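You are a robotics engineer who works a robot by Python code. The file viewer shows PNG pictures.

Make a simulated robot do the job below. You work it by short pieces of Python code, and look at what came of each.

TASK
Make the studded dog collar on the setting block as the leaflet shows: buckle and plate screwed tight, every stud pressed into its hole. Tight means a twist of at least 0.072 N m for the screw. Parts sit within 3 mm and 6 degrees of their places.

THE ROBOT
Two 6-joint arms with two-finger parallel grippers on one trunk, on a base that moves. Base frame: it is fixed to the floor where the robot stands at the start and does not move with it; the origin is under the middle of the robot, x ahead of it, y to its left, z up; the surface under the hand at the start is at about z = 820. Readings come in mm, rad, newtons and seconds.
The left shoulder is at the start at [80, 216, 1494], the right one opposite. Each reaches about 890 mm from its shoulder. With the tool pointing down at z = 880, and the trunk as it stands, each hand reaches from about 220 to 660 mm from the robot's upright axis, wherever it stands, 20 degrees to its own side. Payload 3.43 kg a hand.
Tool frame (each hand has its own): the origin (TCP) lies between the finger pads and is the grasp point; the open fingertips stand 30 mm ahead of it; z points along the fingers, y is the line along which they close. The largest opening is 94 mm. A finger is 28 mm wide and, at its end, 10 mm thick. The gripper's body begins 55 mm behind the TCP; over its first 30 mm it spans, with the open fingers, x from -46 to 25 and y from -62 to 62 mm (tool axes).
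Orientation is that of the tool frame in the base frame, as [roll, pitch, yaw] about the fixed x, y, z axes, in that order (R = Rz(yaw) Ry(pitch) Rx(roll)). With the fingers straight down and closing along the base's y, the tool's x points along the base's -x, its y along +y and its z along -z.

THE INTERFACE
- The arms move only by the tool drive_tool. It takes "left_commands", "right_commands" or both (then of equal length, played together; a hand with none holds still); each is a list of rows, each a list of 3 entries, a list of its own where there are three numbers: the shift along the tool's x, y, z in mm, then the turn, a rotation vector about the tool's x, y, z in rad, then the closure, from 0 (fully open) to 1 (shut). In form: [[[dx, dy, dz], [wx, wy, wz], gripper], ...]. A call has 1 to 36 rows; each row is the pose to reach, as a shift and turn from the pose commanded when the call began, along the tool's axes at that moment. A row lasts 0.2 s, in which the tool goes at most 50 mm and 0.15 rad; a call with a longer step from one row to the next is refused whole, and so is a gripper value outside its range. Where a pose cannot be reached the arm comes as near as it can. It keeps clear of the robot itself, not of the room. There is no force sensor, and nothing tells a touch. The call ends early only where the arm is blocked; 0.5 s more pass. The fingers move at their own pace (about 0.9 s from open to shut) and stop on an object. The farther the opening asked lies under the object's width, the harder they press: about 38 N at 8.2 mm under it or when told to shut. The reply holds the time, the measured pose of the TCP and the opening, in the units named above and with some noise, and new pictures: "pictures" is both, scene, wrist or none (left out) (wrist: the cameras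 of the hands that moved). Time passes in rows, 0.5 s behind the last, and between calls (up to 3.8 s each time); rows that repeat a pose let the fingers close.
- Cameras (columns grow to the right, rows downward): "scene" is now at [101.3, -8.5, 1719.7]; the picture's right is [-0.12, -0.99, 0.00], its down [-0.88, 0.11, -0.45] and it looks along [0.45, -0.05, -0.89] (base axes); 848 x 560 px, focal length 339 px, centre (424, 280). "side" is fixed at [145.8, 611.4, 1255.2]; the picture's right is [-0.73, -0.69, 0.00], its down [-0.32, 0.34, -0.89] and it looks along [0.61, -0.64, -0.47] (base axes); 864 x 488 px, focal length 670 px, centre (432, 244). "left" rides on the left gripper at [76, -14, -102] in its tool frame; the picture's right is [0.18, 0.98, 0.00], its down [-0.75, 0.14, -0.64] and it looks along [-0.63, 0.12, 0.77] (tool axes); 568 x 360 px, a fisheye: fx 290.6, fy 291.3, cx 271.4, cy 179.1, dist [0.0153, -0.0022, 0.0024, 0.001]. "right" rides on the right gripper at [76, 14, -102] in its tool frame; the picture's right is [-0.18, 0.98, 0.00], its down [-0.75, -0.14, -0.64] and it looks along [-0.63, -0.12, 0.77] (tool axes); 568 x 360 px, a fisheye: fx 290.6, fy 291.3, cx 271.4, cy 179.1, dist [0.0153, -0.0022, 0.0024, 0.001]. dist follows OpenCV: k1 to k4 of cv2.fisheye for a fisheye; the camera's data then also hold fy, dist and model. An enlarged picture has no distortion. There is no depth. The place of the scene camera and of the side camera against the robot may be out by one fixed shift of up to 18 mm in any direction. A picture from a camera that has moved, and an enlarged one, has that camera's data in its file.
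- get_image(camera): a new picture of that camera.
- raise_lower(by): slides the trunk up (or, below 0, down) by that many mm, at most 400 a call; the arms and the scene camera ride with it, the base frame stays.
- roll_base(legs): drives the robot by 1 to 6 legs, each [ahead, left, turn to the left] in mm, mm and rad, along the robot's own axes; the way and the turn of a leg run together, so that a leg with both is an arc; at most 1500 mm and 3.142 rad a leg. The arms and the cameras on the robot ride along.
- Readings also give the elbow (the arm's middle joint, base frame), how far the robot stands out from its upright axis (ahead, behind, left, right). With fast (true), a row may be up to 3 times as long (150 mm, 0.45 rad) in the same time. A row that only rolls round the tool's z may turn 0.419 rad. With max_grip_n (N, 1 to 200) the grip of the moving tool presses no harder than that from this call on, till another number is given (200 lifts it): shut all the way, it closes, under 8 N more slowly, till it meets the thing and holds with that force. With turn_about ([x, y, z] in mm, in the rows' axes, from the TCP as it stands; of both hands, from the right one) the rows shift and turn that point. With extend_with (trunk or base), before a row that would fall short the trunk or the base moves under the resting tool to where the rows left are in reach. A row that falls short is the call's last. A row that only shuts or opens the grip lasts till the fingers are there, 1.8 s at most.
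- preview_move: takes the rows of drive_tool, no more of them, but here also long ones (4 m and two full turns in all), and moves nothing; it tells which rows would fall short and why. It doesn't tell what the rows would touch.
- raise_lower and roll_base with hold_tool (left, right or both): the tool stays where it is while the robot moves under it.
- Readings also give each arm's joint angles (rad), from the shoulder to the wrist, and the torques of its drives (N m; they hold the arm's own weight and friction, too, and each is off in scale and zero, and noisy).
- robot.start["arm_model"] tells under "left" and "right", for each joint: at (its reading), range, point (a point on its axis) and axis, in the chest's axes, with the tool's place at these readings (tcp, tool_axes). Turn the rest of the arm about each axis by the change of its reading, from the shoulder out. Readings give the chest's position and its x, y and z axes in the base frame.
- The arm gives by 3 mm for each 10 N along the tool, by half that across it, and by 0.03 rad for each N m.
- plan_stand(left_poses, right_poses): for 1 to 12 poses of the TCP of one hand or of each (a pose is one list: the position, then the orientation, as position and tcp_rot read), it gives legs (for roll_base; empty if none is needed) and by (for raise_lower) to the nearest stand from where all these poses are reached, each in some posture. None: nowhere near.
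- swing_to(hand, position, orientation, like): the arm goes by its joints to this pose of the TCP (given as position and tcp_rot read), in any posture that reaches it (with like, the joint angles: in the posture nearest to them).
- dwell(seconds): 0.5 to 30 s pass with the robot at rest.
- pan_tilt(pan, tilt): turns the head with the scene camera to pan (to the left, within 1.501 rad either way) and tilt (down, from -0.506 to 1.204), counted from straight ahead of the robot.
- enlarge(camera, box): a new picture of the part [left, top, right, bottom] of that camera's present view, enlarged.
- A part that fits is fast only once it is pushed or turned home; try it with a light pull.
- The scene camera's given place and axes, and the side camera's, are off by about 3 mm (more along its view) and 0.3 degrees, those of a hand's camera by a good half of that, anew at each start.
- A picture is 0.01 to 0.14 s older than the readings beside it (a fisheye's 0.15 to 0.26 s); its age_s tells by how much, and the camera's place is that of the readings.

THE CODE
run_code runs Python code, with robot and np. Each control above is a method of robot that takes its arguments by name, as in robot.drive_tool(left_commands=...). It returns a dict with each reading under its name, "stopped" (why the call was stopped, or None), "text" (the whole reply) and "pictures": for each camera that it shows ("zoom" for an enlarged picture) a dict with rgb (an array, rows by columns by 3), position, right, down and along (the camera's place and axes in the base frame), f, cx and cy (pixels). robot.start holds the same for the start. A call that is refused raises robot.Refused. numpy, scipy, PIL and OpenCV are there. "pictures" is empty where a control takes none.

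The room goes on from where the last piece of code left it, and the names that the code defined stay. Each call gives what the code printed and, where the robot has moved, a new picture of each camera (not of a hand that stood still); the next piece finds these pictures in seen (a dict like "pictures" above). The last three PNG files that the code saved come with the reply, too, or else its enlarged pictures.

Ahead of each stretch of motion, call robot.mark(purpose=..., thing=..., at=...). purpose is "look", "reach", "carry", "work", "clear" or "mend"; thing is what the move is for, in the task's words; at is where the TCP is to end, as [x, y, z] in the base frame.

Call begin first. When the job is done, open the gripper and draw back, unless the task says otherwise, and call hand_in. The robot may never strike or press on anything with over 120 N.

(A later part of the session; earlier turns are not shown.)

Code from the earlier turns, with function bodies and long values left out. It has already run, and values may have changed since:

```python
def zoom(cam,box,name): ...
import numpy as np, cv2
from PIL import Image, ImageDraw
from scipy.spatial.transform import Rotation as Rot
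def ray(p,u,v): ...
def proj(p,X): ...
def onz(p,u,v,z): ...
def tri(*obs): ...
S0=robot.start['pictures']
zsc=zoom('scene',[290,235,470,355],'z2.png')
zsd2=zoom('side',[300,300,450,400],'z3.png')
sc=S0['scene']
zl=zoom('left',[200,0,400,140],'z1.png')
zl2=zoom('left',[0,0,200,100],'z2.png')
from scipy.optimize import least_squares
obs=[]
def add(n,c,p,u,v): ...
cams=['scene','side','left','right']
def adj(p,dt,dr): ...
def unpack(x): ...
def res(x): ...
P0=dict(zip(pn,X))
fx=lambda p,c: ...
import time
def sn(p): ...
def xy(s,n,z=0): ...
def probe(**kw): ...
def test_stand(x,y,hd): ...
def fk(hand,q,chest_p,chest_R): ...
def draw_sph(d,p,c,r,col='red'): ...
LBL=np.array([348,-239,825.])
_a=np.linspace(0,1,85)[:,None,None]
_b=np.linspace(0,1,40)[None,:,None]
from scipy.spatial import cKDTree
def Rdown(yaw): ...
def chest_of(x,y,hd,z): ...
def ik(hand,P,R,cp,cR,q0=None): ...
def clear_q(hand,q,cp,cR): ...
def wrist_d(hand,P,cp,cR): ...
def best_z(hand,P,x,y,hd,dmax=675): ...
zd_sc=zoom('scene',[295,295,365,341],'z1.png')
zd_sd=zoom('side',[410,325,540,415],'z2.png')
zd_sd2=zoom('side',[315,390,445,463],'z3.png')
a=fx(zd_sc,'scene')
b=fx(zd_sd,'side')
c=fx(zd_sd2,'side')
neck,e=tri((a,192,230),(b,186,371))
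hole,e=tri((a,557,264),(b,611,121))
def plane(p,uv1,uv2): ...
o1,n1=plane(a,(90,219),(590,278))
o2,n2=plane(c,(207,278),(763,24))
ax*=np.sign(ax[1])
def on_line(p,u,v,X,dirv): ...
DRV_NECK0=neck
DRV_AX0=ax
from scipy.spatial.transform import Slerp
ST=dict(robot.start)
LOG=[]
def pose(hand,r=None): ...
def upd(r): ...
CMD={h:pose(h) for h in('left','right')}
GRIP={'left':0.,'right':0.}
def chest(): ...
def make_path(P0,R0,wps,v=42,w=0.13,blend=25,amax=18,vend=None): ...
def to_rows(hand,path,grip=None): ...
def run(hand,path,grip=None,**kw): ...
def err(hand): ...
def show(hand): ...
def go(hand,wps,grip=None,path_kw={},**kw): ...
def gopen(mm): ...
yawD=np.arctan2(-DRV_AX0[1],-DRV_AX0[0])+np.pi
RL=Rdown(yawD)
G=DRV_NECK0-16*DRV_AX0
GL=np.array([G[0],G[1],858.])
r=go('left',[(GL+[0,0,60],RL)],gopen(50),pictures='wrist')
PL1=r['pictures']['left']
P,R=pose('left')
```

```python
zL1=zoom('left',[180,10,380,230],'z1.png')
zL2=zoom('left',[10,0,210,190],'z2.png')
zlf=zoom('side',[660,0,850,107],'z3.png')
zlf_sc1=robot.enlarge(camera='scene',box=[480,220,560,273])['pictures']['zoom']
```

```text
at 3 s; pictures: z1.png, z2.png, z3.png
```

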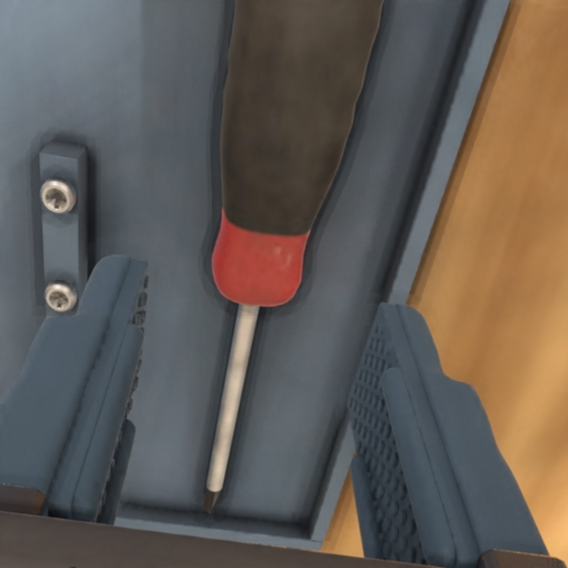

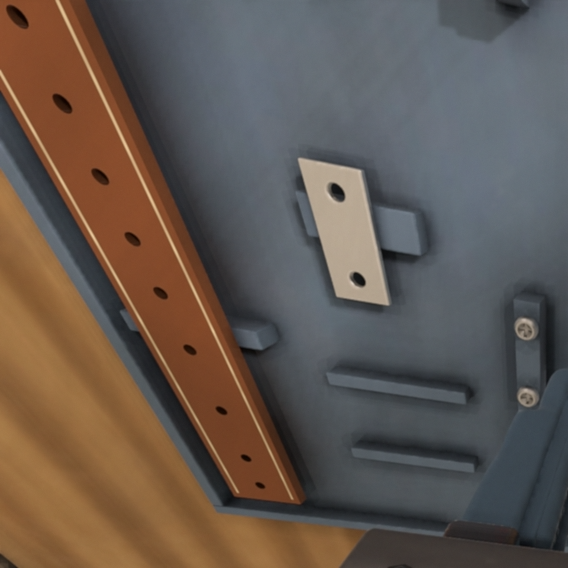

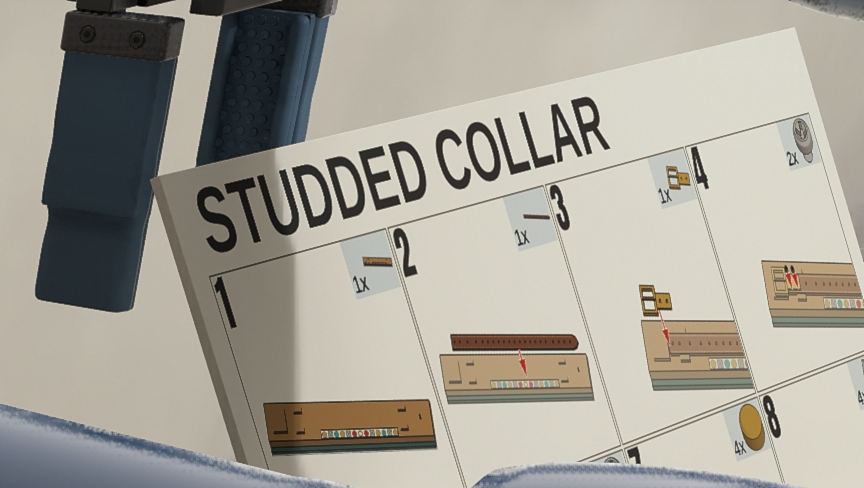

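```python
def dark(p,u,v,r):
    g=p['rgb'].astype(float).mean(2) ; u0,v0=int(round(u)),int(round(v)); r=int(r)
    y0=max(v0-r,0);x0=max(u0-r,0); w=g[y0:v0+r+1,x0:u0+r+1]
    bg=np.median(np.r_[w[0],w[-1],w[:,0],w[:,-1]]); lo=np.percentile(w,3); m=(w<bg-0.4*(bg-lo)).astype(np.uint8)
    n,lab,stt,cen=cv2.connectedComponentsWithStats(m)
    k=1+np.argmax(stt[1:,4]); c=cv2.convexHull(np.argwhere(lab==k)[:,::-1].astype(np.int32)); M=cv2.moments(c)
    return x0+M['m10']/M['m00'],y0+M['m01']/M['m00']
add('pl1','left',zL2,357.5,279.5); add('pl2','left',zL2,336.5,192); add('s4','left',zL1,57.5,195); add('s3','left',zL1,61,296)
for n,a,b in zip(['H1','H2','H3','H4','K0','K1','K2','K3','K4'],[(346,451.5),(316,438),(269.5,417),(217,393),(173.5,373.5),(137,357),(99,340),(60,322.5),(19.5,304.5)],
   [(260,485),(245.5,458),(221.5,410),(189.5,349.5),(160.5,293),(132.5,239),(100,176),(62,103.5),(17,17)]):
    add(n,'left',zl,*dark(zl,*a,10)); add(n,'left',zL2,*dark(zL2,*b,16))
for n,a in zip(['H2','H3','H4','K0','K1','K2','K3','K4'],[(93,81),(131.5,85.5),(173.5,90.5),(206.5,94.5),(234,98),(261,101),(288,104),(315,107.5)]):
    pass
for n,a in zip(['H2','H3','H4','K0','K1','K2','K3','K4'],[(93,81),(131.5,85.5),(173.5,90.5),(206.5,94.5),(234,98),(261,101),(288,104),(315,107.5)]):
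    print(n,proj(fx(zsc,'scene'),tri(*[(fx(o[2],'left'),o[3],o[4]) for o in obs if o[0]==n])[0]),a)
add('lc','side',zlf,160,178); add('lr','side',zlf,795,28); add('lr','scene',sc,697,240)
def adjc(p,dt,dr):   # correction in the camera's own frame
    q=dict(p); B=np.array([p['right'],p['down'],p['along']],float).T
    u_,_,vt=np.linalg.svd(B); B=u_@vt
    q['position']=np.array(p['position'])+B@dt; B2=B@Rot.from_rotvec(dr).as_matrix()
    q['right'],q['down'],q['along']=B2.T
    return q
CAL={}
def bundle(verbose=True,sig=1.0,extra=None):
    global P0,CAL,SH
    pn=sorted(n for n in set(o[0] for o in obs) if sum(o[0]==n for o in obs)>1); ob=[o for o in obs if o[0] in pn]
    X0=np.array([tri(*[(o[2],o[3],o[4]) for o in ob if o[0]==n])[0] for n in pn]); ix=np.array([pn.index(o[0]) for o in ob])
    groups={}
    for j,o in enumerate(ob): groups.setdefault(id(o[2]),[]).append(j)
    uv=np.array([[o[3],o[4]] for o in ob])
    def cam(x,p,c):
        i=cams.index(c); q=adjc(p,x[3+6*i:6+6*i],x[6+6*i:9+6*i]/1000)
        if i<2: q['position']=q['position']+x[:3]
        return q
    def res(x):
        X=x[27:].reshape(-1,3); r=[x[:3]/10]
        for i in range(4):
            s=1 if i<2 else .55
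            r+=[x[3+6*i:6+6*i]/(2.5*s),x[6+6*i:9+6*i]/(4*s)]
        e=np.zeros((len(ob),2))
        for g in groups.values():
            o=ob[g[0]]; e[g]=proj(cam(x,o[2],o[1]),X[ix[g]])-uv[g]
        r.append(e.ravel()/sig)
        if extra: r.append(extra(dict(zip(pn,X)),lambda p,c:cam(x,p,c)))
        return np.concatenate(r)
    sol=least_squares(res,np.r_[np.zeros(27),X0.ravel()],loss='soft_l1')
    x=sol.x; SH=x[:3]; CAL={c:(x[3+6*i:6+6*i],x[6+6*i:9+6*i]/1000) for i,c in enumerate(cams)}
    P0=dict(zip(pn,x[27:].reshape(-1,3))); e=sol.fun[27:27+2*len(ob)].reshape(-1,2)*sig
    if verbose:
        print('shift',SH,{c:(v[0],v[1]*1000) for c,v in CAL.items()},'rms',np.sqrt((e**2).mean()))
        for o,ee in zip(ob,e):
            if np.linalg.norm(ee)>2.5: print('  out',o[0],o[1],ee)
def fx(p,c):
    q=adjc(p,*CAL[c])
    if c in('scene','side'): q['position']=q['position']+SH
    return q
bundle()
for n in ['lc','lr','s3','s4','pl1','pl2','H1','H2','H3','H4','K0','K1','K2','K3','K4','h_a','h_d','gn','gf','bh1']: print(n,P0[n])
a=fx(zd_sc,'scene'); b=fx(zd_sd,'side'); c=fx(zd_sd2,'side'); l=fx(zL1,'left')
print('neck',tri((a,192,230),(b,186,371),(l,249,305)),'tip',tri((c,91,331),(l,207,514)))
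```

```text
H2 [90.71 82.12] (93, 81)
H3 [130.2   86.64] (131.5, 85.5)
H4 [172.78  91.46] (173.5, 90.5)
K0 [206.09  95.54] (206.5, 94.5)
K1 [233.43  98.56] (234, 98)
K2 [260.71 101.73] (261, 101)
K3 [287.99 104.86] (288, 104)
K4 [315.35 108.04] (315, 107.5)
shift [-13.27   0.06  -1.21] {'scene': (array([ 1.85,  0.25, -1.49]), array([ 6.64,  2.58, -5.43])), 'side': (array([-1.51,  1.51, -0.09]), array([-1.98,  0.46, -7.46])), 'left': (array([ 0.02, -2.07, -0.15]), array([-1.73,  1.71,  0.21])), 'right': (array([-0.22, -0.68, -6.29]), array([ 2.12,  0.13, -0.01]))} rms 0.9476690876868129
  out s4 left [0.42 7.46]
  out s3 left [-0.98  6.39]
  out H1 left [ 8.57 -0.16]
lc [ 492.77 -256.41 1086.65]
lr [ 444.49 -670.9  1089.85]
s3 [527.93 250.73 839.68]
s4 [520.71 221.34 839.75]
pl1 [581.97 199.33 833.22]
pl2 [574.95 171.97 833.53]
H1 [672.8  289.07 849.93]
H2 [675.29 272.71 837.59]
H3 [668.45 246.8  838.08]
H4 [661.3  219.06 838.41]
K0 [655.19 197.34 839.14]
K1 [650.81 179.77 839.13]
K2 [646.02 162.18 839.65]
K3 [641.34 144.74 840.04]
K4 [636.65 127.36 840.42]
h_a [578.97 -96.81 841.1 ]
h_d [593.55 -38.38 841.53]
gn [ 640.89 -311.79  848.56]
gf [ 682.53 -319.27  848.24]
bh1 [423.43  78.7  827.29]
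neck (array([470.66, 257.73, 835.96]), [1.14, 1.29, 0.94]) tip (array([496.75, 355.64, 828.31]), [0.32, 0.32])
at 3 s; pictures: none, as the robot has not moved
```

```python
obs=[o for o in obs if not(o[0]=='H1' and o[2] is zl)]
l=fx(zL1,'left'); print(onz(l,257,272,838.5),onz(l,249,305,837.5),pose('left')[0])
P=CMD['left'][0].copy(); tgt=P+[-0.8,0,859-915.6]
path=make_path(*CMD['left'],[(tgt,None)],v=30,amax=14)
r=run('left',path+[path[-1]],[GRIP['left']]*len(path)+[1.0],pictures='wrist'); show('left')
PL2=r['pictures']['left']; P,R=pose('left'); print(R.T@(PL2['position']-P))
```

```text
[468.25 245.51 838.5 ] [471.44 256.5  837.5 ] [468.1 241.9 915.6]
left P [466.8 242.2 861.2] err [-1.29  0.1  -0.2 ] mrad [-0.56  1.79  2.64] open 26.5 q [0.072, 0.105, 0.0, 1.36, 0.002, -1.464, 1.246] chest z 1494.0 t 5.3
[  76.32  -11.89 -101.84]
at 5 s; pictures: scene, left, side
```

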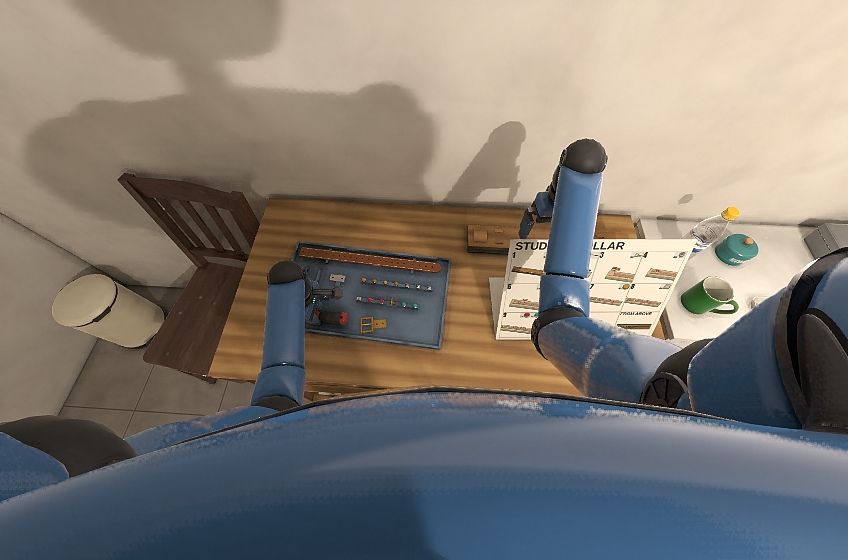

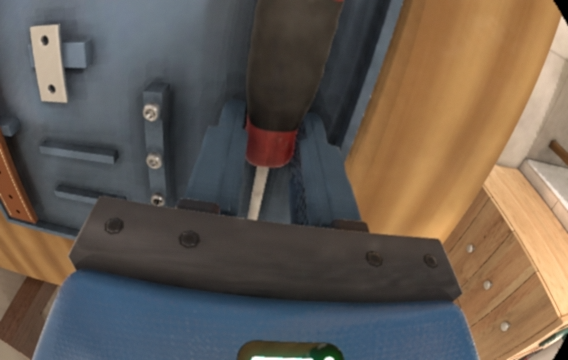

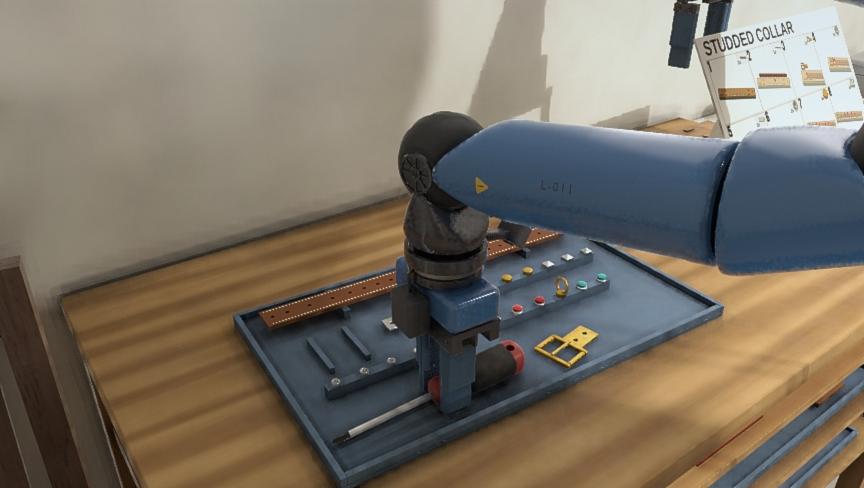

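```python
for i in range(2):
    p=robot.get_image(camera='right')['pictures']['right']; print(p['position'],p['along'].tolist(),p['right'].tolist())
print(S0['right']['position'],S0['right']['along'].tolist())
for L,pic in ((robot.start,S0['left']),(LOG[0],PL1),(LOG[1],PL2)):
    T,R,_,_=fk('left',L['left_joint angles'],np.array([0.4,0,1494.]),np.eye(3)); P,Rr=pose('left',L)
    B=np.array([pic['right'],pic['down'],pic['along']]).T
    print('fk-read',T-P,Rot.from_matrix(R@Rr.T).as_rotvec()*1000,'cam in fk',R.T@(pic['position']-T),'cam in read',Rr.T@(pic['position']-P),'rot fk',Rot.from_matrix(R.T@B).as_rotvec()*1000,'rot read',Rot.from_matrix(Rr.T@B).as_rotvec()*1000)
zL3=zoom('left',[10,0,210,220],'z1.png')
zL4=zoom('left',[180,10,380,230],'z2.png')
zs_h=zoom('side',[315,330,545,460],'z3.png')
print(zL3['position'],PL2['position'])
```

```text
[ 454.8 -342.  1167.6] [0.6317, -0.1175, -0.7663] [0.1842, 0.9829, 0.0012]
[ 454.8 -342.  1167.6] [0.6317, -0.1175, -0.7663] [0.1842, 0.9829, 0.0012]
[ 454.9 -342.  1167.3] [0.6319, -0.1175, -0.7661]
fk-read [-0.83  1.03  1.55] [-0.59  0.79  0.67] cam in fk [  75.95  -13.93 -103.07] cam in read [  76.69  -12.88 -104.68] rot fk [-580.13 -479.63 1324.93] rot read [-579.21 -479.13 1324.3 ]
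fk-read [0.51 0.35 2.12] [-0.42 -3.7   1.28] cam in fk [  77.04  -13.79 -101.16] cam in read [  76.61  -13.92 -103.29] rot fk [-581.56 -480.15 1326.59] rot read [-579.08 -482.5  1324.13]
fk-read [-0.77  0.85  1.2 ] [-1.35 -3.14  1.7 ] cam in fk [  77.02  -13.06 -100.56] cam in read [  76.32  -11.89 -101.84] rot fk [-582.76 -481.08 1327.49] rot read [-579.89 -482.23 1324.95]
[459.3 165.4 963.1] [459.3 165.4 963.1]
at 5 s; pictures: z1.png, z2.png, z3.png
```

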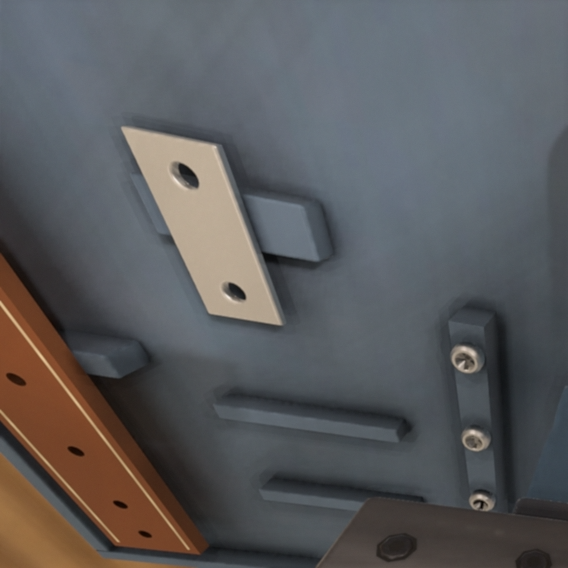

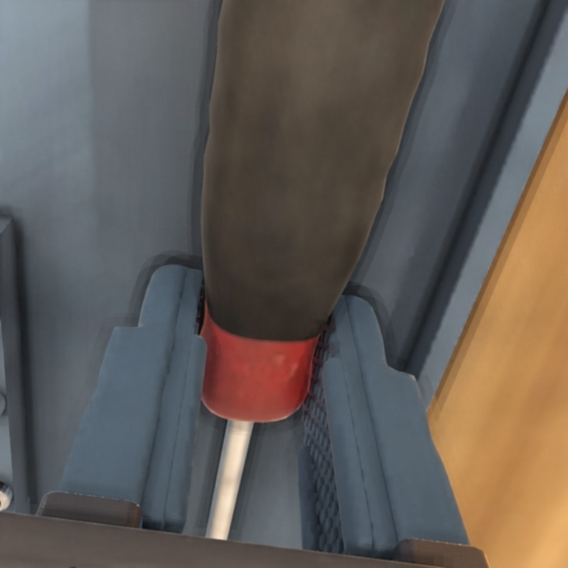

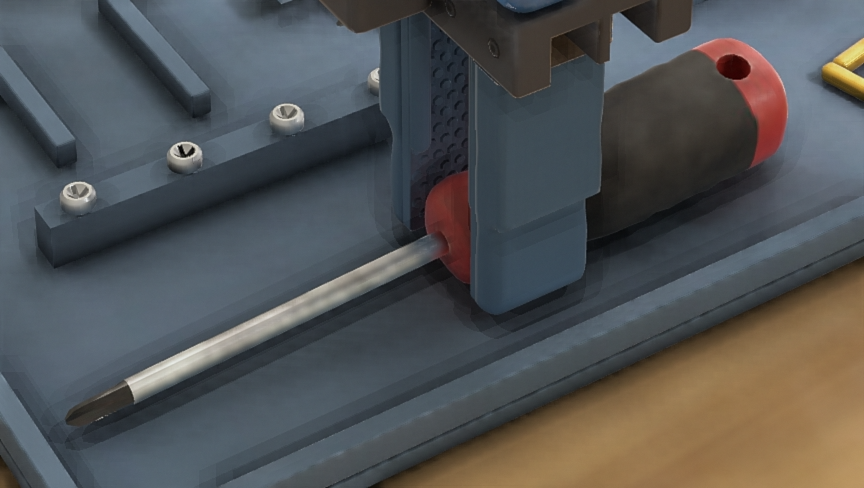

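```python
add('pl1','left',zL3,234,291.5); add('pl2','left',zL3,184.5,175); add('s4','left',zL3,466.5,358); add('s3','left',zL3,475,438)
for n,a in zip(['H1','H2','H3','H4'],[(144.5,534),(120,504),(76,451),(16,379.5)]): add(n,'left',zL3,*a)
add('H1','left',zl,346,451.5)
for n,a,b,c,d in zip(['pc1','pc2','pc3','pc4'],[(298,157.5),(362,169),(387,305),(336,296)],[(121,126),(218,145),(280,325),(210,313)],[(117,177),(135.5,122.5),(239.5,177),(219,229)],[(629,44),(674,85),(505,146),(462,100)]):
    add(n,'left',zL2,*a); add(n,'left',zL3,*b); add(n,'left',zl,*c); add(n,'side',zsd2,*d)
view={id(zl):0,id(zl2):0,id(zL1):1,id(zL2):1,id(zL3):2}
def bundle2(sigt):
    pn=sorted(n for n in set(o[0] for o in obs) if sum(o[0]==n for o in obs)>1); ob=[o for o in obs if o[0] in pn]
    X0=np.array([tri(*[(o[2],o[3],o[4]) for o in ob if o[0]==n])[0] for n in pn]); ix=np.array([pn.index(o[0]) for o in ob])
    groups={}
    for j,o in enumerate(ob): groups.setdefault(id(o[2]),[]).append(j)
    uv=np.array([[o[3],o[4]] for o in ob])
    def cam(x,p,c):
        i=cams.index(c); q=adjc(p,x[3+6*i:6+6*i],x[6+6*i:9+6*i]/1000)
        if i<2: q['position']=q['position']+x[:3]
        if id(p) in view: k=view[id(p)]; q['position']=q['position']+x[27+3*k:30+3*k]
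        return q
    def res(x):
        X=x[36:].reshape(-1,3); r=[x[:3]/10]
        for i in range(4):
            s=1 if i<2 else .55
            r+=[x[3+6*i:6+6*i]/(2.5*s),x[6+6*i:9+6*i]/(4*s)]
        r.append(x[27:36]/sigt)
        e=np.zeros((len(ob),2))
        for g in groups.values():
            o=ob[g[0]]; e[g]=proj(cam(x,o[2],o[1]),X[ix[g]])-uv[g]
        r.append(e.ravel()); return np.concatenate(r)
    sol=least_squares(res,np.r_[np.zeros(36),X0.ravel()],loss='soft_l1'); x=sol.x
    e=sol.fun[36:].reshape(-1,2); print(sol.cost,np.sqrt((e**2).mean()),x[:3],x[3:27].reshape(4,6),x[27:36].reshape(3,3))
    for o,ee in zip(ob,e):
        if np.linalg.norm(ee)>2.5: print('  out',o[0],o[1],view.get(id(o[2])),ee)
    return dict(zip(pn,x[36:].reshape(-1,3)))
Pa=bundle2(0.01); Pb=bundle2(2)
for n in ['s3','s4','pl1','pl2','pc1','pc2','pc3','pc4','H1','H2','H3','H4','K0','K1','K2','K3','K4','h_a','h_d','gn','gf','bh1']: print(n,Pa[n],Pb[n])
```

```text
113.62685921314902 1.2992640908714248 [-14.22   0.09  -2.41] [[ 1.17  0.14 -1.24  7.15  2.76 -6.96]
 [-0.9   1.37  0.01 -0.31  0.15 -8.48]
 [ 1.83  0.83  3.91 18.36 -3.26 -2.  ]
 [ 0.71 -1.15 -8.02  1.65  0.9  -1.09]] [[ 0.  0. -0.]
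 [ 0. -0.  0.]
 [-0.  0. -0.]]
  out p3 side None [ 2.49 -1.  ]
  out s4 left 0 [-2.8  -0.41]
  out s4 left 1 [-1.13  3.89]
  out s3 left 1 [-3.51  4.14]
  out H1 left 1 [ -0.94 -14.96]
  out H2 left 1 [-5.04 -1.23]
  out H3 left 1 [-4.5  -1.86]
  out H4 left 1 [-4.07 -2.35]
  out K0 left 0 [ 2.51 -0.02]
  out K1 left 0 [2.78 0.  ]
  out K2 left 0 [2.9  0.03]
  out K3 left 0 [3.26 0.05]
  out K4 left 0 [3.65 0.08]
  out pc3 left 2 [ 3.35 -0.18]
74.96200493180058 1.1602359627585157 [-10.93  -1.47  -3.86] [[ 1.47  0.92 -0.77  8.36  1.13 -4.61]
 [-1.49  0.55  0.03 -1.37 -0.92 -4.91]
 [-0.86 -0.54  0.51 -1.29  1.49  1.06]
 [ 0.58 -0.33 -3.12  0.56  1.34  0.66]] [[ 1.4  -0.11 -2.53]
 [ 1.1  -1.66  0.4 ]
 [ 0.18 -0.07 -0.28]]
  out s4 left 1 [-0.6   5.52]
  out s3 left 1 [-2.74  3.4 ]
  out H1 left 1 [  0.21 -15.18]
  out H2 left 1 [-3.48 -1.09]
  out H3 left 1 [-2.7  -1.33]
  out H4 left 1 [-2.09 -1.43]
  out pc3 left 1 [2.56 0.36]
  out pc3 left 2 [ 2.71 -1.17]
  out pc3 side None [-0.35 -2.97]
s3 [526.88 249.96 839.5 ] [530.81 250.17 839.07]
s4 [519.4  220.88 839.92] [523.38 221.04 839.14]
pl1 [580.03 199.46 834.16] [584.66 199.05 833.01]
pl2 [572.92 172.48 834.78] [577.67 171.69 833.08]
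pc1 [580.59 162.59 834.53] [585.47 161.62 832.62]
pc2 [561.5  167.31 834.18] [566.23 166.49 832.41]
pc3 [572.51 209.42 833.79] [576.92 209.13 833.02]
pc4 [591.33 204.81 834.22] [596.01 204.42 833.16]
H1 [675.4  286.85 839.84] [680.47 287.08 841.01]
H2 [670.9  270.16 839.83] [675.79 270.32 840.77]
H3 [664.34 245.05 840.18] [669.32 245.08 840.58]
H4 [657.34 218.07 840.62] [662.41 217.84 840.44]
K0 [651.77 197.81 840.37] [656.76 196.83 840.33]
K1 [647.39 180.53 840.75] [652.46 179.35 840.27]
K2 [642.63 163.23 841.61] [647.75 161.82 840.72]
K3 [637.98 146.08 842.35] [643.16 144.42 841.04]
K4 [633.32 128.98 843.07] [638.55 127.05 841.33]
h_a [577.2  -95.99 842.53] [581.62 -96.47 840.09]
h_d [591.86 -37.67 842.76] [596.19 -38.15 840.79]
gn [ 639.3  -310.32  850.3 ] [ 643.48 -311.06  847.43]
gf [ 680.82 -317.71  850.03] [ 685.02 -318.51  847.21]
bh1 [422.2   78.79 828.13] [426.55  78.66 826.33]
at 5 s; pictures: none, as the robot has not moved
```

```python
np.set_printoptions(precision=4)
for p in (zL1,zL2,zL3,zl,zl2): print({k:v for k,v in p.items() if k in('f','cx','cy','along','fy')})
print(ray(zL1,57.5,195)[1],ray(zL2,526,328.5)[1],ray(PL1,187.5,74.5)[1])
print(ray(zL1,61,296)[1],ray(zL2,528,397)[1])
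np.set_printoptions(precision=2)
def rewarp(src,dst):
    H,W=dst['rgb'].shape[:2]; u,v=np.meshgrid(np.arange(W),np.arange(H))
    d=((u-dst['cx'])/dst['f'])[...,None]*dst['right']+((v-dst['cy'])/dst['f'])[...,None]*dst['down']+dst['along']
    uv=proj(src,np.array(src['position'])+d*100).astype(np.float32)
    return cv2.remap(src['rgb'],uv[...,0],uv[...,1],cv2.INTER_CUBIC)
for z,src in ((zL1,PL1),(zL2,PL1),(zL3,PL2)):
    w=rewarp(src,z); a=cv2.GaussianBlur(z['rgb'].mean(2).astype(np.float32),(0,0),2); b=w.mean(2).astype(np.float32)
    o=[]
    for (x,y) in ((0,0),(284,0),(0,284),(284,284)):
        try:
            cc,M=cv2.findTransformECC(a[y+20:y+264,x+20:x+264],b[y+20:y+264,x+20:x+264],np.eye(2,3,dtype=np.float32),cv2.MOTION_TRANSLATION); o.append((round(cc,2),M[:,2]))
        except Exception as e: o.append(None)
    print(o)
Image.fromarray(np.hstack([zL2['rgb'],rewarp(PL1,zL2)])).save('z1.png')
```

```text
{'along': array([ 0.042 ,  0.6384, -0.7685]), 'f': 651.0, 'cx': 259.1, 'cy': 447.4}
{'along': array([ 0.042 ,  0.6384, -0.7685]), 'f': 441.1, 'cx': 662.4, 'cy': 498.9}
{'along': array([ 0.0434,  0.6401, -0.767 ]), 'f': 441.6, 'cx': 663.1, 'cy': 467.7}
{'along': array([ 0.63  ,  0.1195, -0.7673]), 'f': 682.4, 'cx': 195.5, 'cy': 588.5}
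{'along': array([ 0.63  ,  0.1195, -0.7673]), 'f': 416.8, 'cx': 674.9, 'cy': 565.2}
[ 0.2966  0.2872 -0.9108] [ 0.2964  0.2883 -0.9105] [ 0.2971  0.2889 -0.9101]
[ 0.3116  0.4108 -0.8568] [ 0.3121  0.412  -0.8561]
[(0.96, array([-2.09, -1.47], dtype=float32)), (0.96, array([-1.66,  2.43], dtype=float32)), (0.96, array([-1.15, -0.68], dtype=float32)), (0.98, array([-1.31, -0.09], dtype=float32))]
[None, (0.2, array([-14.48,  -2.73], dtype=float32)), None, (0.97, array([-0.99, -0.31], dtype=float32))]
[(0.62, array([1.9 , 2.55], dtype=float32)), None, (0.37, array([-0.26,  4.71], dtype=float32)), (0.96, array([-0.82, -0.34], dtype=float32))]
at 5 s; pictures: z1.png
```

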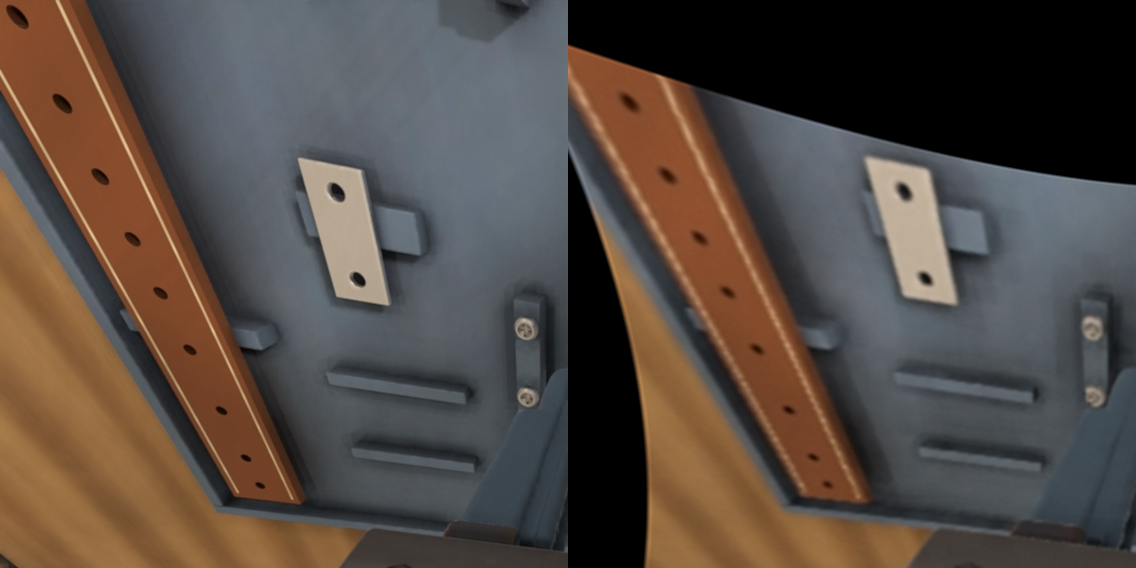

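```python
def dark(p,u,v,r):
    g=p['rgb'][...,0].astype(float); u0,v0=int(u),int(v); r=int(r)
    y0=max(v0-r,0);x0=max(u0-r,0); w=g[y0:v0+r+1,x0:u0+r+1]
    bg=np.median(np.r_[w[0],w[-1],w[:,0],w[:,-1]]); lo=w[max(v0-y0-3,0):v0-y0+4,max(u0-x0-3,0):u0-x0+4].min()
    m=(w<bg-0.35*(bg-lo)).astype(np.uint8)
    n,lab,stt,cen=cv2.connectedComponentsWithStats(m)
    k=1+np.argmin(np.hypot(*(cen[1:]-[u0-x0,v0-y0]).T)+100*(stt[1:,4]<6))
    c=cv2.convexHull(np.argwhere(lab==k)[:,::-1].astype(np.int32)); M=cv2.moments(c)
    return x0+M['m10']/M['m00']+.5,y0+M['m01']/M['m00']+.5
for o in obs:
    if o[0][0] in 'HK' and o[2] is zL2: print(o[0],np.array(o[3:]))
new=[]
cl={'H1':(260,485),'H2':(245.5,458),'H3':(221.5,410),'H4':(189.5,349.5),'K0':(160.5,293),'K1':(132.5,239),'K2':(100,176),'K3':(62,103.5),'K4':(17,17)}
for o in obs:
    if o[0][0] in 'HKh':
        uv=cl[o[0]] if o[2] is zL2 else o[3:]
        d=dark(o[2],*uv,14); print(o[0],o[1],np.array(d)-uv); o=(*o[:3],*d)
    new.append(o)
obs=new
Pa=bundle2(0.01); Pb=bundle2(2)
for n in ['s3','s4','pl1','pl2','pc1','pc2','pc3','pc4','H1','H2','H3','H4','K0','K1','K2','K3','K4','h_a','h_d','gn','gf','bh1']: print(n,Pa[n],Pb[n])
```

```text
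H1 [254.92 499.66]
H2 [245.55 457.57]
H3 [220.9  410.18]
H4 [189.37 349.3 ]
K0 [160.   292.52]
K1 [132.25 238.64]
K2 [ 99.69 176.12]
K3 [ 61.83 103.12]
K4 [16.99 16.31]
h_a scene [-0.12  0.17]
h_a left [0.53 0.54]
h_b scene [0.27 0.28]
h_b left [-0.11  0.21]
h_c scene [ 0.03 -0.04]
h_c left [0.44 0.72]
h_d scene [0.28 0.18]
h_d left [0.19 0.44]
h_d side [-0.39  0.18]
h_c side [-0.07 -0.07]
h_b side [ 0.12 -0.12]
H1 left [0.18 0.47]
H2 left [0.35 0.52]
H2 left [0.52 0.1 ]
H3 left [0.38 0.51]
H3 left [-0.14  0.62]
H4 left [0.65 0.5 ]
H4 left [0.37 0.32]
K0 left [0.55 0.56]
K0 left [0. 0.]
K1 left [0.6  0.46]
K1 left [0.25 0.14]
K2 left [0.43 0.37]
K2 left [0.27 0.56]
K3 left [0.51 0.56]
K3 left [0.46 0.12]
K4 left [0.58 0.37]
K4 left [ 0.55 -0.14]
H1 left [0.83 0.41]
H2 left [0.36 0.63]
H3 left [0.18 0.37]
H4 left [ 0.19 -0.01]
H1 left [0.33 0.06]
105.09396070897893 1.031241099860204 [-14.28   0.13  -2.41] [[ 1.09  0.2  -1.26  7.29  2.92 -7.08]
 [-0.89  1.31  0.08 -0.32  0.17 -8.61]
 [ 1.85  0.77  3.97 18.4  -3.73 -1.9 ]
 [ 0.63 -1.07 -8.13  1.67  0.95 -1.19]] [[ 0.  0. -0.]
 [ 0. -0.  0.]
 [-0.  0. -0.]]
  out p3 side None [ 2.65 -1.02]
  out s4 left 0 [-2.76 -0.43]
  out s4 left 1 [-1.05  3.82]
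  out s3 left 1 [-3.42  4.08]
  out H1 left 1 [-5.42 -0.94]
  out H2 left 1 [-5.41 -1.33]
  out H3 left 1 [-4.91 -1.93]
  out H4 left 1 [-4.51 -2.54]
  out K1 left 0 [2.6 0. ]
  out K2 left 0 [2.8  0.03]
  out K3 left 0 [3.06 0.05]
  out K4 left 0 [3.36 0.08]
  out pc3 left 2 [ 3.29 -0.19]
65.46975472316319 0.792873911645287 [-10.95  -1.44  -3.95] [[ 1.37  0.98 -0.75  8.48  1.23 -4.76]
 [-1.46  0.48  0.08 -1.47 -0.98 -5.05]
 [-0.84 -0.54  0.53 -1.3   1.18  1.1 ]
 [ 0.54 -0.31 -3.1   0.59  1.48  0.56]] [[ 1.37 -0.08 -2.71]
 [ 1.03 -1.68  0.65]
 [ 0.22 -0.03 -0.49]]
  out s4 left 1 [-0.51  5.09]
  out s3 left 1 [-2.61  2.84]
  out H1 left 1 [-3.52 -1.29]
  out H2 left 1 [-3.3  -1.52]
  out H3 left 1 [-2.51 -1.75]
  out H4 left 1 [-1.82 -1.93]
  out pc2 left 1 [1.45 2.12]
  out pc3 left 1 [2.88 0.23]
  out pc3 left 2 [ 2.54 -1.05]
  out pc3 side None [-0.35 -3.2 ]
s3 [526.9  249.88 839.47] [530.82 250.16 838.95]
s4 [519.41 220.82 839.91] [523.4  221.03 839.03]
pl1 [580.03 199.4  834.15] [584.67 199.06 832.91]
pl2 [572.9  172.42 834.79] [577.66 171.7  832.97]
pc1 [580.57 162.53 834.54] [585.45 161.63 832.5 ]
pc2 [561.48 167.26 834.19] [566.23 166.5  832.32]
pc3 [572.52 209.35 833.79] [576.91 209.14 832.98]
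pc4 [591.34 204.74 834.21] [596.01 204.43 833.05]
H1 [675.52 286.97 839.41] [680.3  287.34 840.68]
H2 [671.13 270.32 839.77] [676.01 270.62 840.61]
H3 [664.58 245.17 840.1 ] [669.57 245.3  840.36]
H4 [657.59 218.14 840.48] [662.7  218.   840.14]
K0 [652.1  197.95 840.03] [656.88 197.01 840.4 ]
K1 [647.63 180.62 840.49] [652.51 179.49 840.41]
K2 [642.82 163.27 841.34] [647.77 161.92 840.84]
K3 [638.29 146.07 841.96] [643.31 144.48 841.02]
K4 [633.48 128.96 842.84] [638.56 127.11 841.48]
h_a [577.27 -95.99 842.41] [581.72 -96.4  839.83]
h_d [592.01 -37.85 842.6 ] [596.37 -38.26 840.5 ]
gn [ 639.33 -310.38  850.35] [ 643.57 -311.05  847.32]
gf [ 680.86 -317.78  850.08] [ 685.12 -318.5   847.09]
bh1 [422.18  78.73 828.17] [426.55  78.66 826.26]
at 5 s; pictures: none, as the robot has not moved
```

```python
def warp_fwd(d,L):  # true ray (camera axes) -> ray as the given lens data would have it
    r=np.hypot(d[...,0],d[...,1])+1e-12; th=np.arctan2(r,d[...,2]); s=th*(1+L[0]+L[1]*th**2)/r
    x=d[...,0]*s+L[2]; y=d[...,1]*s*(1+L[4])+L[3]; t=np.hypot(x,y)+1e-12
    return np.stack([x*np.sin(t)/t,y*np.sin(t)/t,np.cos(t)],-1)
def projL(p,X,L):
    B=np.array([p['right'],p['down'],p['along']]).T; d=warp_fwd((np.asarray(X)-p['position'])@B,L)
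    return proj(p,p['position']+100*d@B.T)
def bundle3(sigt,sigr=0.01,sigL=(.02,.02,.02,.02,.005)):
    pn=sorted(n for n in set(o[0] for o in obs) if sum(o[0]==n for o in obs)>1); ob=[o for o in obs if o[0] in pn]
    X0=np.array([tri(*[(o[2],o[3],o[4]) for o in ob if o[0]==n])[0] for n in pn]); ix=np.array([pn.index(o[0]) for o in ob])
    groups={}
    for j,o in enumerate(ob): groups.setdefault(id(o[2]),[]).append(j)
    uv=np.array([[o[3],o[4]] for o in ob])
    def cam(x,p,c):
        i=cams.index(c); dr=x[6+6*i:9+6*i]
        if id(p) in view: k=view[id(p)]; dr=dr+x[41+3*k:44+3*k]
        q=adjc(p,x[3+6*i:6+6*i],dr/1000)
        if i<2: q['position']=q['position']+x[:3]
        if id(p) in view: q['position']=q['position']+x[27+3*k:30+3*k]
        return q
    def res(x):
        X=x[50:].reshape(-1,3); r=[x[:3]/10]
        for i in range(4):
            s=1 if i<2 else .55
            r+=[x[3+6*i:6+6*i]/(2.5*s),x[6+6*i:9+6*i]/(4*s)]
        r+=[x[27:36]/sigt,x[36:41]/np.array(sigL),x[41:50]/sigr]
        e=np.zeros((len(ob),2))
        for g in groups.values():
            o=ob[g[0]]; c=cam(x,o[2],o[1]); e[g]=(projL(c,X[ix[g]],x[36:41]) if o[1]=='left' else proj(c,X[ix[g]]))-uv[g]
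        r.append(e.ravel()); return np.concatenate(r)
    sol=least_squares(res,np.r_[np.zeros(50),X0.ravel()],x_scale='jac'); x=sol.x
    e=sol.fun[50:].reshape(-1,2); print(sol.cost,np.sqrt((e**2).mean()),x[:3],'\n',x[3:27].reshape(4,6),'\n',x[27:36].reshape(3,3),'L',x[36:41]*1000,x[41:50])
    for o,ee in zip(ob,e):
        if np.linalg.norm(ee)>2: print('  out',o[0],o[1],view.get(id(o[2])),ee)
    return dict(zip(pn,x[50:].reshape(-1,3)))
Pa=bundle3(0.01); Pb=bundle3(1.5); Pc=bundle3(1.5,5,(1e-5,)*5)
for n in ['s3','s4','pl1','pl2','pc1','pc2','pc3','pc4','H1','H2','H3','H4','K0','K1','K2','K3','K4','h_a','h_d','gn','gf','bh1']: print(n,Pa[n],Pb[n],Pc[n])
```

```text
138.04399433519376 0.8414936131220203 [-12.11  -3.56  -6.29] 
 [[ 0.25  0.73  0.44  5.45 -0.07 -5.1 ]
 [ 0.22 -0.22 -0.3  -2.07 -0.32 -6.52]
 [ 5.04  1.43  2.39 -1.29  1.02 -4.26]
 [ 1.9  -4.33 -4.85  3.57  2.67  0.53]] 
 [[ 0.  0. -0.]
 [ 0. -0.  0.]
 [-0.  0. -0.]] L [ 7.36  7.16 16.05 27.75 -2.98] [-0.  0. -0.  0. -0.  0. -0.  0. -0.]
  out s3 side None [1.28 1.58]
  out s4 left 0 [-2.03 -1.25]
  out s4 left 1 [-0.42  3.5 ]
  out s3 left 1 [-2.45  3.04]
  out H1 left 1 [-3.16 -1.02]
  out H2 left 1 [-3.07 -1.25]
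  out H3 left 1 [-2.6  -1.52]
  out H4 left 1 [-2.19 -1.83]
  out K3 left 0 [2.32 0.08]
  out K4 left 0 [2.83 0.17]
  out H1 left 2 [1.97 0.95]
  out H2 left 2 [1.88 1.09]
  out pc3 left 1 [ 2.07 -0.15]
  out pc3 left 2 [ 2.51 -1.09]
  out pc3 left 0 [-1.09  2.15]
  out pc3 side None [-0.75 -2.41]
95.00569759829418 0.7476142173887622 [-11.22  -1.32  -4.2 ] 
 [[ 1.89  0.56 -0.56  7.79  0.46 -5.  ]
 [-1.37  0.94 -0.69 -2.26 -1.98 -4.88]
 [-1.16 -0.17  0.65 -2.49  0.2   1.52]
 [ 0.57 -0.93 -1.67  0.9   1.79  0.31]] 
 [[ 1.24 -0.11 -1.74]
 [ 0.99 -1.25  1.38]
 [-0.01  0.33 -0.35]] L [ 4.92 -1.36 -4.08  7.76  5.24] [-0.  0. -0. -0. -0.  0.  0.  0. -0.]
  out s4 left 1 [-0.85  3.43]
  out s3 left 1 [-2.58  2.26]
  out H1 left 1 [-2.43 -1.33]
  out H2 left 1 [-2.26 -1.56]
  out H3 left 1 [-1.65 -1.78]
  out H4 left 1 [-1.11 -1.99]
  out pc1 left 1 [ 2.05 -0.1 ]
  out pc2 left 1 [1.72 1.52]
  out pc3 left 1 [ 2.63 -0.34]
  out pc3 left 2 [ 2.12 -1.42]
  out pc3 left 0 [-0.67  2.08]
  out pc3 side None [-0.95 -2.36]
48.193298346687996 0.48087901665850924 [-10.11  -2.6   -3.38] 
 [[ 1.53  0.75 -0.35  7.36  0.21 -4.69]
 [-1.13  0.47 -0.5  -2.92 -1.79 -4.95]
 [-1.6  -0.63  1.07 -0.51  0.36  2.08]
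 [ 0.39 -0.1  -1.77  1.29  1.82  0.63]] 
 [[ 0.32 -0.61 -2.01]
 [ 0.58  0.02  0.54]
 [ 0.66 -0.07  0.01]] L [ 0.  0. -0.  0.  0.] [-4.21  3.65 -0.57 -0.72 -6.74 10.9   2.29  4.96  0.39]
  out pc3 left 1 [ 2.21 -0.76]
  out pc3 left 2 [ 2.18 -1.21]
  out pc3 side None [-0.97 -2.31]
s3 [525.64 248.54 839.07] [530.69 250.94 837.47] [531.05 249.99 839.06]
s4 [518.24 219.73 839.46] [523.42 221.61 837.44] [523.65 220.8  839.11]
pl1 [578.64 198.3  833.67] [584.77 199.85 831.41] [584.86 198.99 832.85]
pl2 [571.56 171.45 834.13] [577.84 172.45 831.51] [577.77 171.74 833.03]
pc1 [579.18 161.59 833.77] [585.7  162.34 831.02] [585.55 161.69 832.55]
pc2 [560.21 166.31 833.47] [566.37 167.19 830.72] [566.27 166.55 832.34]
pc3 [571.29 208.15 833.33] [577.24 209.9  831.17] [577.37 209.   832.62]
pc4 [589.87 203.61 833.72] [596.1  205.26 831.59] [596.2  204.37 832.98]
H1 [673.53 285.3  838.23] [680.48 288.65 837.77] [681.98 287.93 838.77]
H2 [669.23 268.86 838.56] [676.13 271.79 837.97] [677.55 271.06 838.83]
H3 [662.81 243.95 838.88] [669.67 246.31 838.08] [670.96 245.55 838.76]
H4 [655.96 217.12 839.19] [662.82 218.91 838.15] [663.93 218.1  838.7 ]
K0 [650.54 196.51 839.21] [656.74 197.71 839.08] [658.13 196.52 838.8 ]
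K1 [646.16 179.28 839.46] [652.35 180.21 839.23] [653.83 178.97 838.49]
K2 [641.43 162.01 840.09] [647.61 162.66 839.79] [649.17 161.32 838.58]
K3 [636.97 144.89 840.45] [643.14 145.25 840.07] [644.79 143.75 838.4 ]
K4 [632.23 127.85 841.05] [638.4  127.91 840.61] [640.12 126.18 838.49]
h_a [575.63 -95.25 840.61] [581.99 -96.07 837.86] [582.36 -96.69 839.24]
h_d [590.25 -37.4  841.38] [596.61 -37.79 838.84] [596.92 -38.54 840.02]
gn [ 637.2  -308.4   848.21] [ 644.09 -311.    845.4 ] [ 644.24 -311.33  846.47]
gf [ 678.43 -315.73  847.93] [ 685.72 -318.43  845.14] [ 685.82 -318.77  846.19]
bh1 [421.7   78.53 827.3 ] [426.51  79.1  824.66] [426.91  78.4  826.14]
at 5 s; pictures: none, as the robot has not moved
```

```python
obs_ok=True
# keep the better fit of the fixed cameras
SH=np.array([-10.11,-2.6,-3.38])
CAL={'scene':(np.array([1.53,.75,-.35]),np.array([7.36,.21,-4.69])/1e3),'side':(np.array([-1.13,.47,-.5]),np.array([-2.92,-1.79,-4.95])/1e3),
     'left':(np.array([-1.6,-.63,1.07]),np.array([-.51,.36,2.08])/1e3),'right':(np.array([.39,-.1,-1.77]),np.array([1.29,1.82,.63])/1e3)}
P0=Pc; print(P0['lc'],P0['lr'])
LTL=P0['lc']+[2,0,2]; LTR=P0['lr']+[2,0,2]; LEAF=(LTL+_a*(LTR-LTL)+_b*(LBL-LTL)).reshape(-1,3); LT=cKDTree(LEAF)
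PLg,RLg=pose('left'); DRV_PUT=(CMD['left'][0].copy(),CMD['left'][1].copy(),PLg.copy())
nk=np.array([471.6,257.3,838.0]); NECK_L=RLg.T@(nk-PLg); AX_L=RLg.T@DRV_AX0; print(NECK_L,AX_L)
def spheres(hand,q,cp,cR):
    T,R,pts,axs=fk(hand,q,cp,cR); w=pts[5]; a=axs[4]*np.sign(np.dot(axs[4],pts[4]-w))
    sp=[(w+a*k,39) for k in range(0,221,20)]+[(w+a*220+(pts[3]-w-a*220)*k,42+10*k) for k in np.linspace(0,1,4)]+[(pts[3]+(pts[1]-pts[3])*k,55) for k in np.linspace(0,.8,8)]
    sp+=[(T+R@np.array(v),r) for v,r in [((0,0,-170),40),((0,0,-130),40),((0,35,-85),40),((0,-35,-85),40),((80,14 if hand=='right' else -14,-105),24),((0,0,-30),25),((0,0,10),25)]]
    if hand=='left': sp+=[(T+R@(NECK_L+AX_L*t),17 if t<0 else 4) for t in range(-90,103,16)]
    return np.array([c for c,r in sp]),np.array([r for c,r in sp])
S1=xy(-10,-31); H1_=np.radians(30); print(S1)
cp1,cR1=chest_of(S1[0],S1[1],H1_,1470)
rs=[]
for n,P in (('s1',[546,308,868]),('s1u',[546,308,940]),('b',[427,70,858]),('pl',[581,185,930]),('st',[655,160,920])):
    z,D=best_z('right',np.array(P,float),S1[0],S1[1],H1_,675); z=min(z,1470) if n!='s1u' else 1400
    cp,cR=chest_of(S1[0],S1[1],H1_,z); q,e=ik('right',np.array(P,float),Rdown(1.32),cp,cR); c,r_=spheres('right',q,cp1,cR1); rs.append((c,r_)); print(n,z,D,e)
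RC=np.vstack([c for c,_ in rs]); RR=np.concatenate([r for _,r in rs])
camS=np.array([136,609,1252.]); sight=np.vstack([camS+(xy(s,709,850)-camS)*t for s in(150,240,350,450,520) for t in np.linspace(0,.8,60)[:,None]])
def holster(P,az,tilt):
    az,tilt=np.radians([az,tilt]); e=np.array([np.cos(az)*np.cos(tilt),np.sin(az)*np.cos(tilt),-np.sin(tilt)])
    z=np.array([-np.cos(az)*np.sin(tilt),-np.sin(az)*np.sin(tilt),-np.cos(tilt)]); return np.array(P,float),np.c_[-e,np.cross(z,-e),z]
out=[];t=time.time()
for P in [(x,y,z) for x in(300,340,380) for y in(280,330,380) for z in(980,1030)]:
  for az,tilt in [(70,45),(70,65),(95,45),(95,65),(70,85),(100,85)]:
    Ph,Rh=holster(P,az,tilt); q,e=ik('left',Ph,Rh,cp1,cR1,[0,.2,0,1.5,.8,-1.3,.6])
    if e>1: continue
    c,r_=spheres('left',q,cp1,cR1)
    d1=(np.linalg.norm(c[:,None]-RC,axis=2)-r_[:,None]-RR).min(); d2=(np.linalg.norm(c[:,None]-sight,axis=2)-r_[:,None]).min()
    out.append((min(d1-20,d2*2),P,az,tilt,round(d1),round(d2),round((c[:,2]-r_).min()),q))
for o in sorted(out,key=lambda o:-o[0])[:14]: print(o[1:])
print(time.time()-t)
```

```text
[ 496.01 -256.67 1084.13] [ 448.2  -670.81 1085.86]
[-15.85  -0.89  23.18] [-1.   -0.    0.05]
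[-28.74  15.33   0.  ]
s1 1395.4615277239343 592.995415781561 2.6992645660016646e-13
s1u 1400 592.995415781561 1.4290649379476667e-12
b 1470 344.2099663416814 3.1386699161632475e-13
pl 1470 536.3951049667604 2.0675383041798804e-13
st 1461.9702029815069 584.8727060673989 3.076318331036522e-13
((340, 380, 980), 95, 65, 111, 48, 857, array([ 0.17,  0.49,  0.  ,  0.87,  0.96, -2.  ,  1.09]))
((340, 330, 980), 100, 85, 108, 40, 856, array([ 0.14,  0.48,  0.  ,  0.66,  1.27, -1.97,  1.05]))
((300, 280, 980), 100, 85, 123, 40, 856, array([ 0.1 ,  0.22,  0.  ,  1.06,  1.34, -1.97,  1.21]))
((340, 330, 980), 95, 65, 92, 41, 857, array([ 0.09,  0.38,  0.  ,  1.06,  1.02, -1.97,  1.2 ]))
((340, 280, 980), 95, 65, 71, 25, 857, array([-0.01,  0.29,  0.  ,  1.19,  1.07, -1.92,  1.29]))
((380, 330, 1030), 100, 85, 65, 39, 906, array([ 0.09,  0.51,  0.  ,  0.78,  1.35, -1.96,  1.23]))
((340, 280, 980), 100, 85, 86, 21, 856, array([ 0.05,  0.34,  0.  ,  0.88,  1.34, -1.91,  1.16]))
((380, 330, 980), 95, 65, 60, 29, 857, array([ 0.04,  0.51,  0.  ,  0.84,  1.01, -1.89,  1.15]))
((340, 380, 980), 95, 45, 109, 20, 873, array([ 0.1 ,  0.37,  0.  ,  1.25,  0.72, -1.98,  1.21]))
((380, 280, 980), 100, 85, 50, 25, 856, array([ 0.  ,  0.51,  0.  ,  0.61,  1.33, -1.84,  1.07]))
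((380, 280, 1030), 100, 85, 45, 13, 906, array([ 0.  ,  0.39,  0.  ,  0.97,  1.41, -1.89,  1.32]))
((380, 330, 1030), 95, 65, 63, 11, 907, array([ 0.04,  0.46,  0.  ,  1.08,  1.08, -1.99,  1.33]))
((340, 330, 980), 95, 45, 82, 11, 873, array([ 0.01,  0.29,  0.  ,  1.37,  0.76, -1.95,  1.31]))
((300, 280, 980), 95, 65, 109, 7, 857, array([ 0.04,  0.18,  0.  ,  1.34,  1.07, -1.98,  1.3 ]))
11.346214771270752
at 5 s; pictures: none, as the robot has not moved
```

```python
RB={}
for n,box in dict(pin=[50,125,110,175],fg=[80,115,140,175],s1=[100,100,190,150],s2=[180,95,285,145],ng=[295,110,370,170]).items():
    RB[n]=robot.enlarge(camera='right',box=box)['pictures']['zoom']
Image.fromarray(np.hstack([RB['pin']['rgb'],RB['fg']['rgb']])).save('z1.png')
Image.fromarray(np.hstack([RB['s1']['rgb'],RB['s2']['rgb'],RB['ng']['rgb']])).save('z2.png')
Ph,Rh=holster([340,360,990],88,65)
HOL=(cR1.T@(Ph-cp1),cR1.T@Rh)
cp,cR=chest(); Pt=cp+cR@HOL[0]; Rt=cR@HOL[1]; print(Pt)
path=make_path(*CMD['left'],[(CMD['left'][0]+[0,0,45],None),(Pt,Rt)],blend=20)
print(len(path),robot.preview_move(left_commands=to_rows('left',path))['text'],[round((P+R@(NECK_L+102*AX_L))[2]) for P,R in path])
robot.mark(purpose='carry',thing='screwdriver',at=list(Pt))
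r=run('left',path); show('left')
```

```text
[ 492.03  114.12 1013.85]
12 left hand would fall short: row 9, 10, 11, 12 (row 9: joint 5 at its end (1 is at the shoulder); short by 6.0 mm and 0.035 rad; no clear posture reaches the last pose from here; it does with the base 141.0 mm ahead and 141.0 to the left; it does with the tool turned by [-0.052, -0.087, 0.244] rad about the base axes; with extend_with the robot looks for a place from which the rows are in reach) [845, 873, 875, 873, 872, 873, 874, 877, 881, 887, 893, 895]
left P [486.7 150.4 985.2] err [ -5.33  36.28 -28.65] mrad [ 288.01 -120.41   75.09] open 26.5 q [0.138, 0.375, 0.0, 1.169, 0.703, -2.012, 1.127] chest z 1494.0 t 7.6
at 8 s; pictures: scene, left, side, z1.png, z2.png
```

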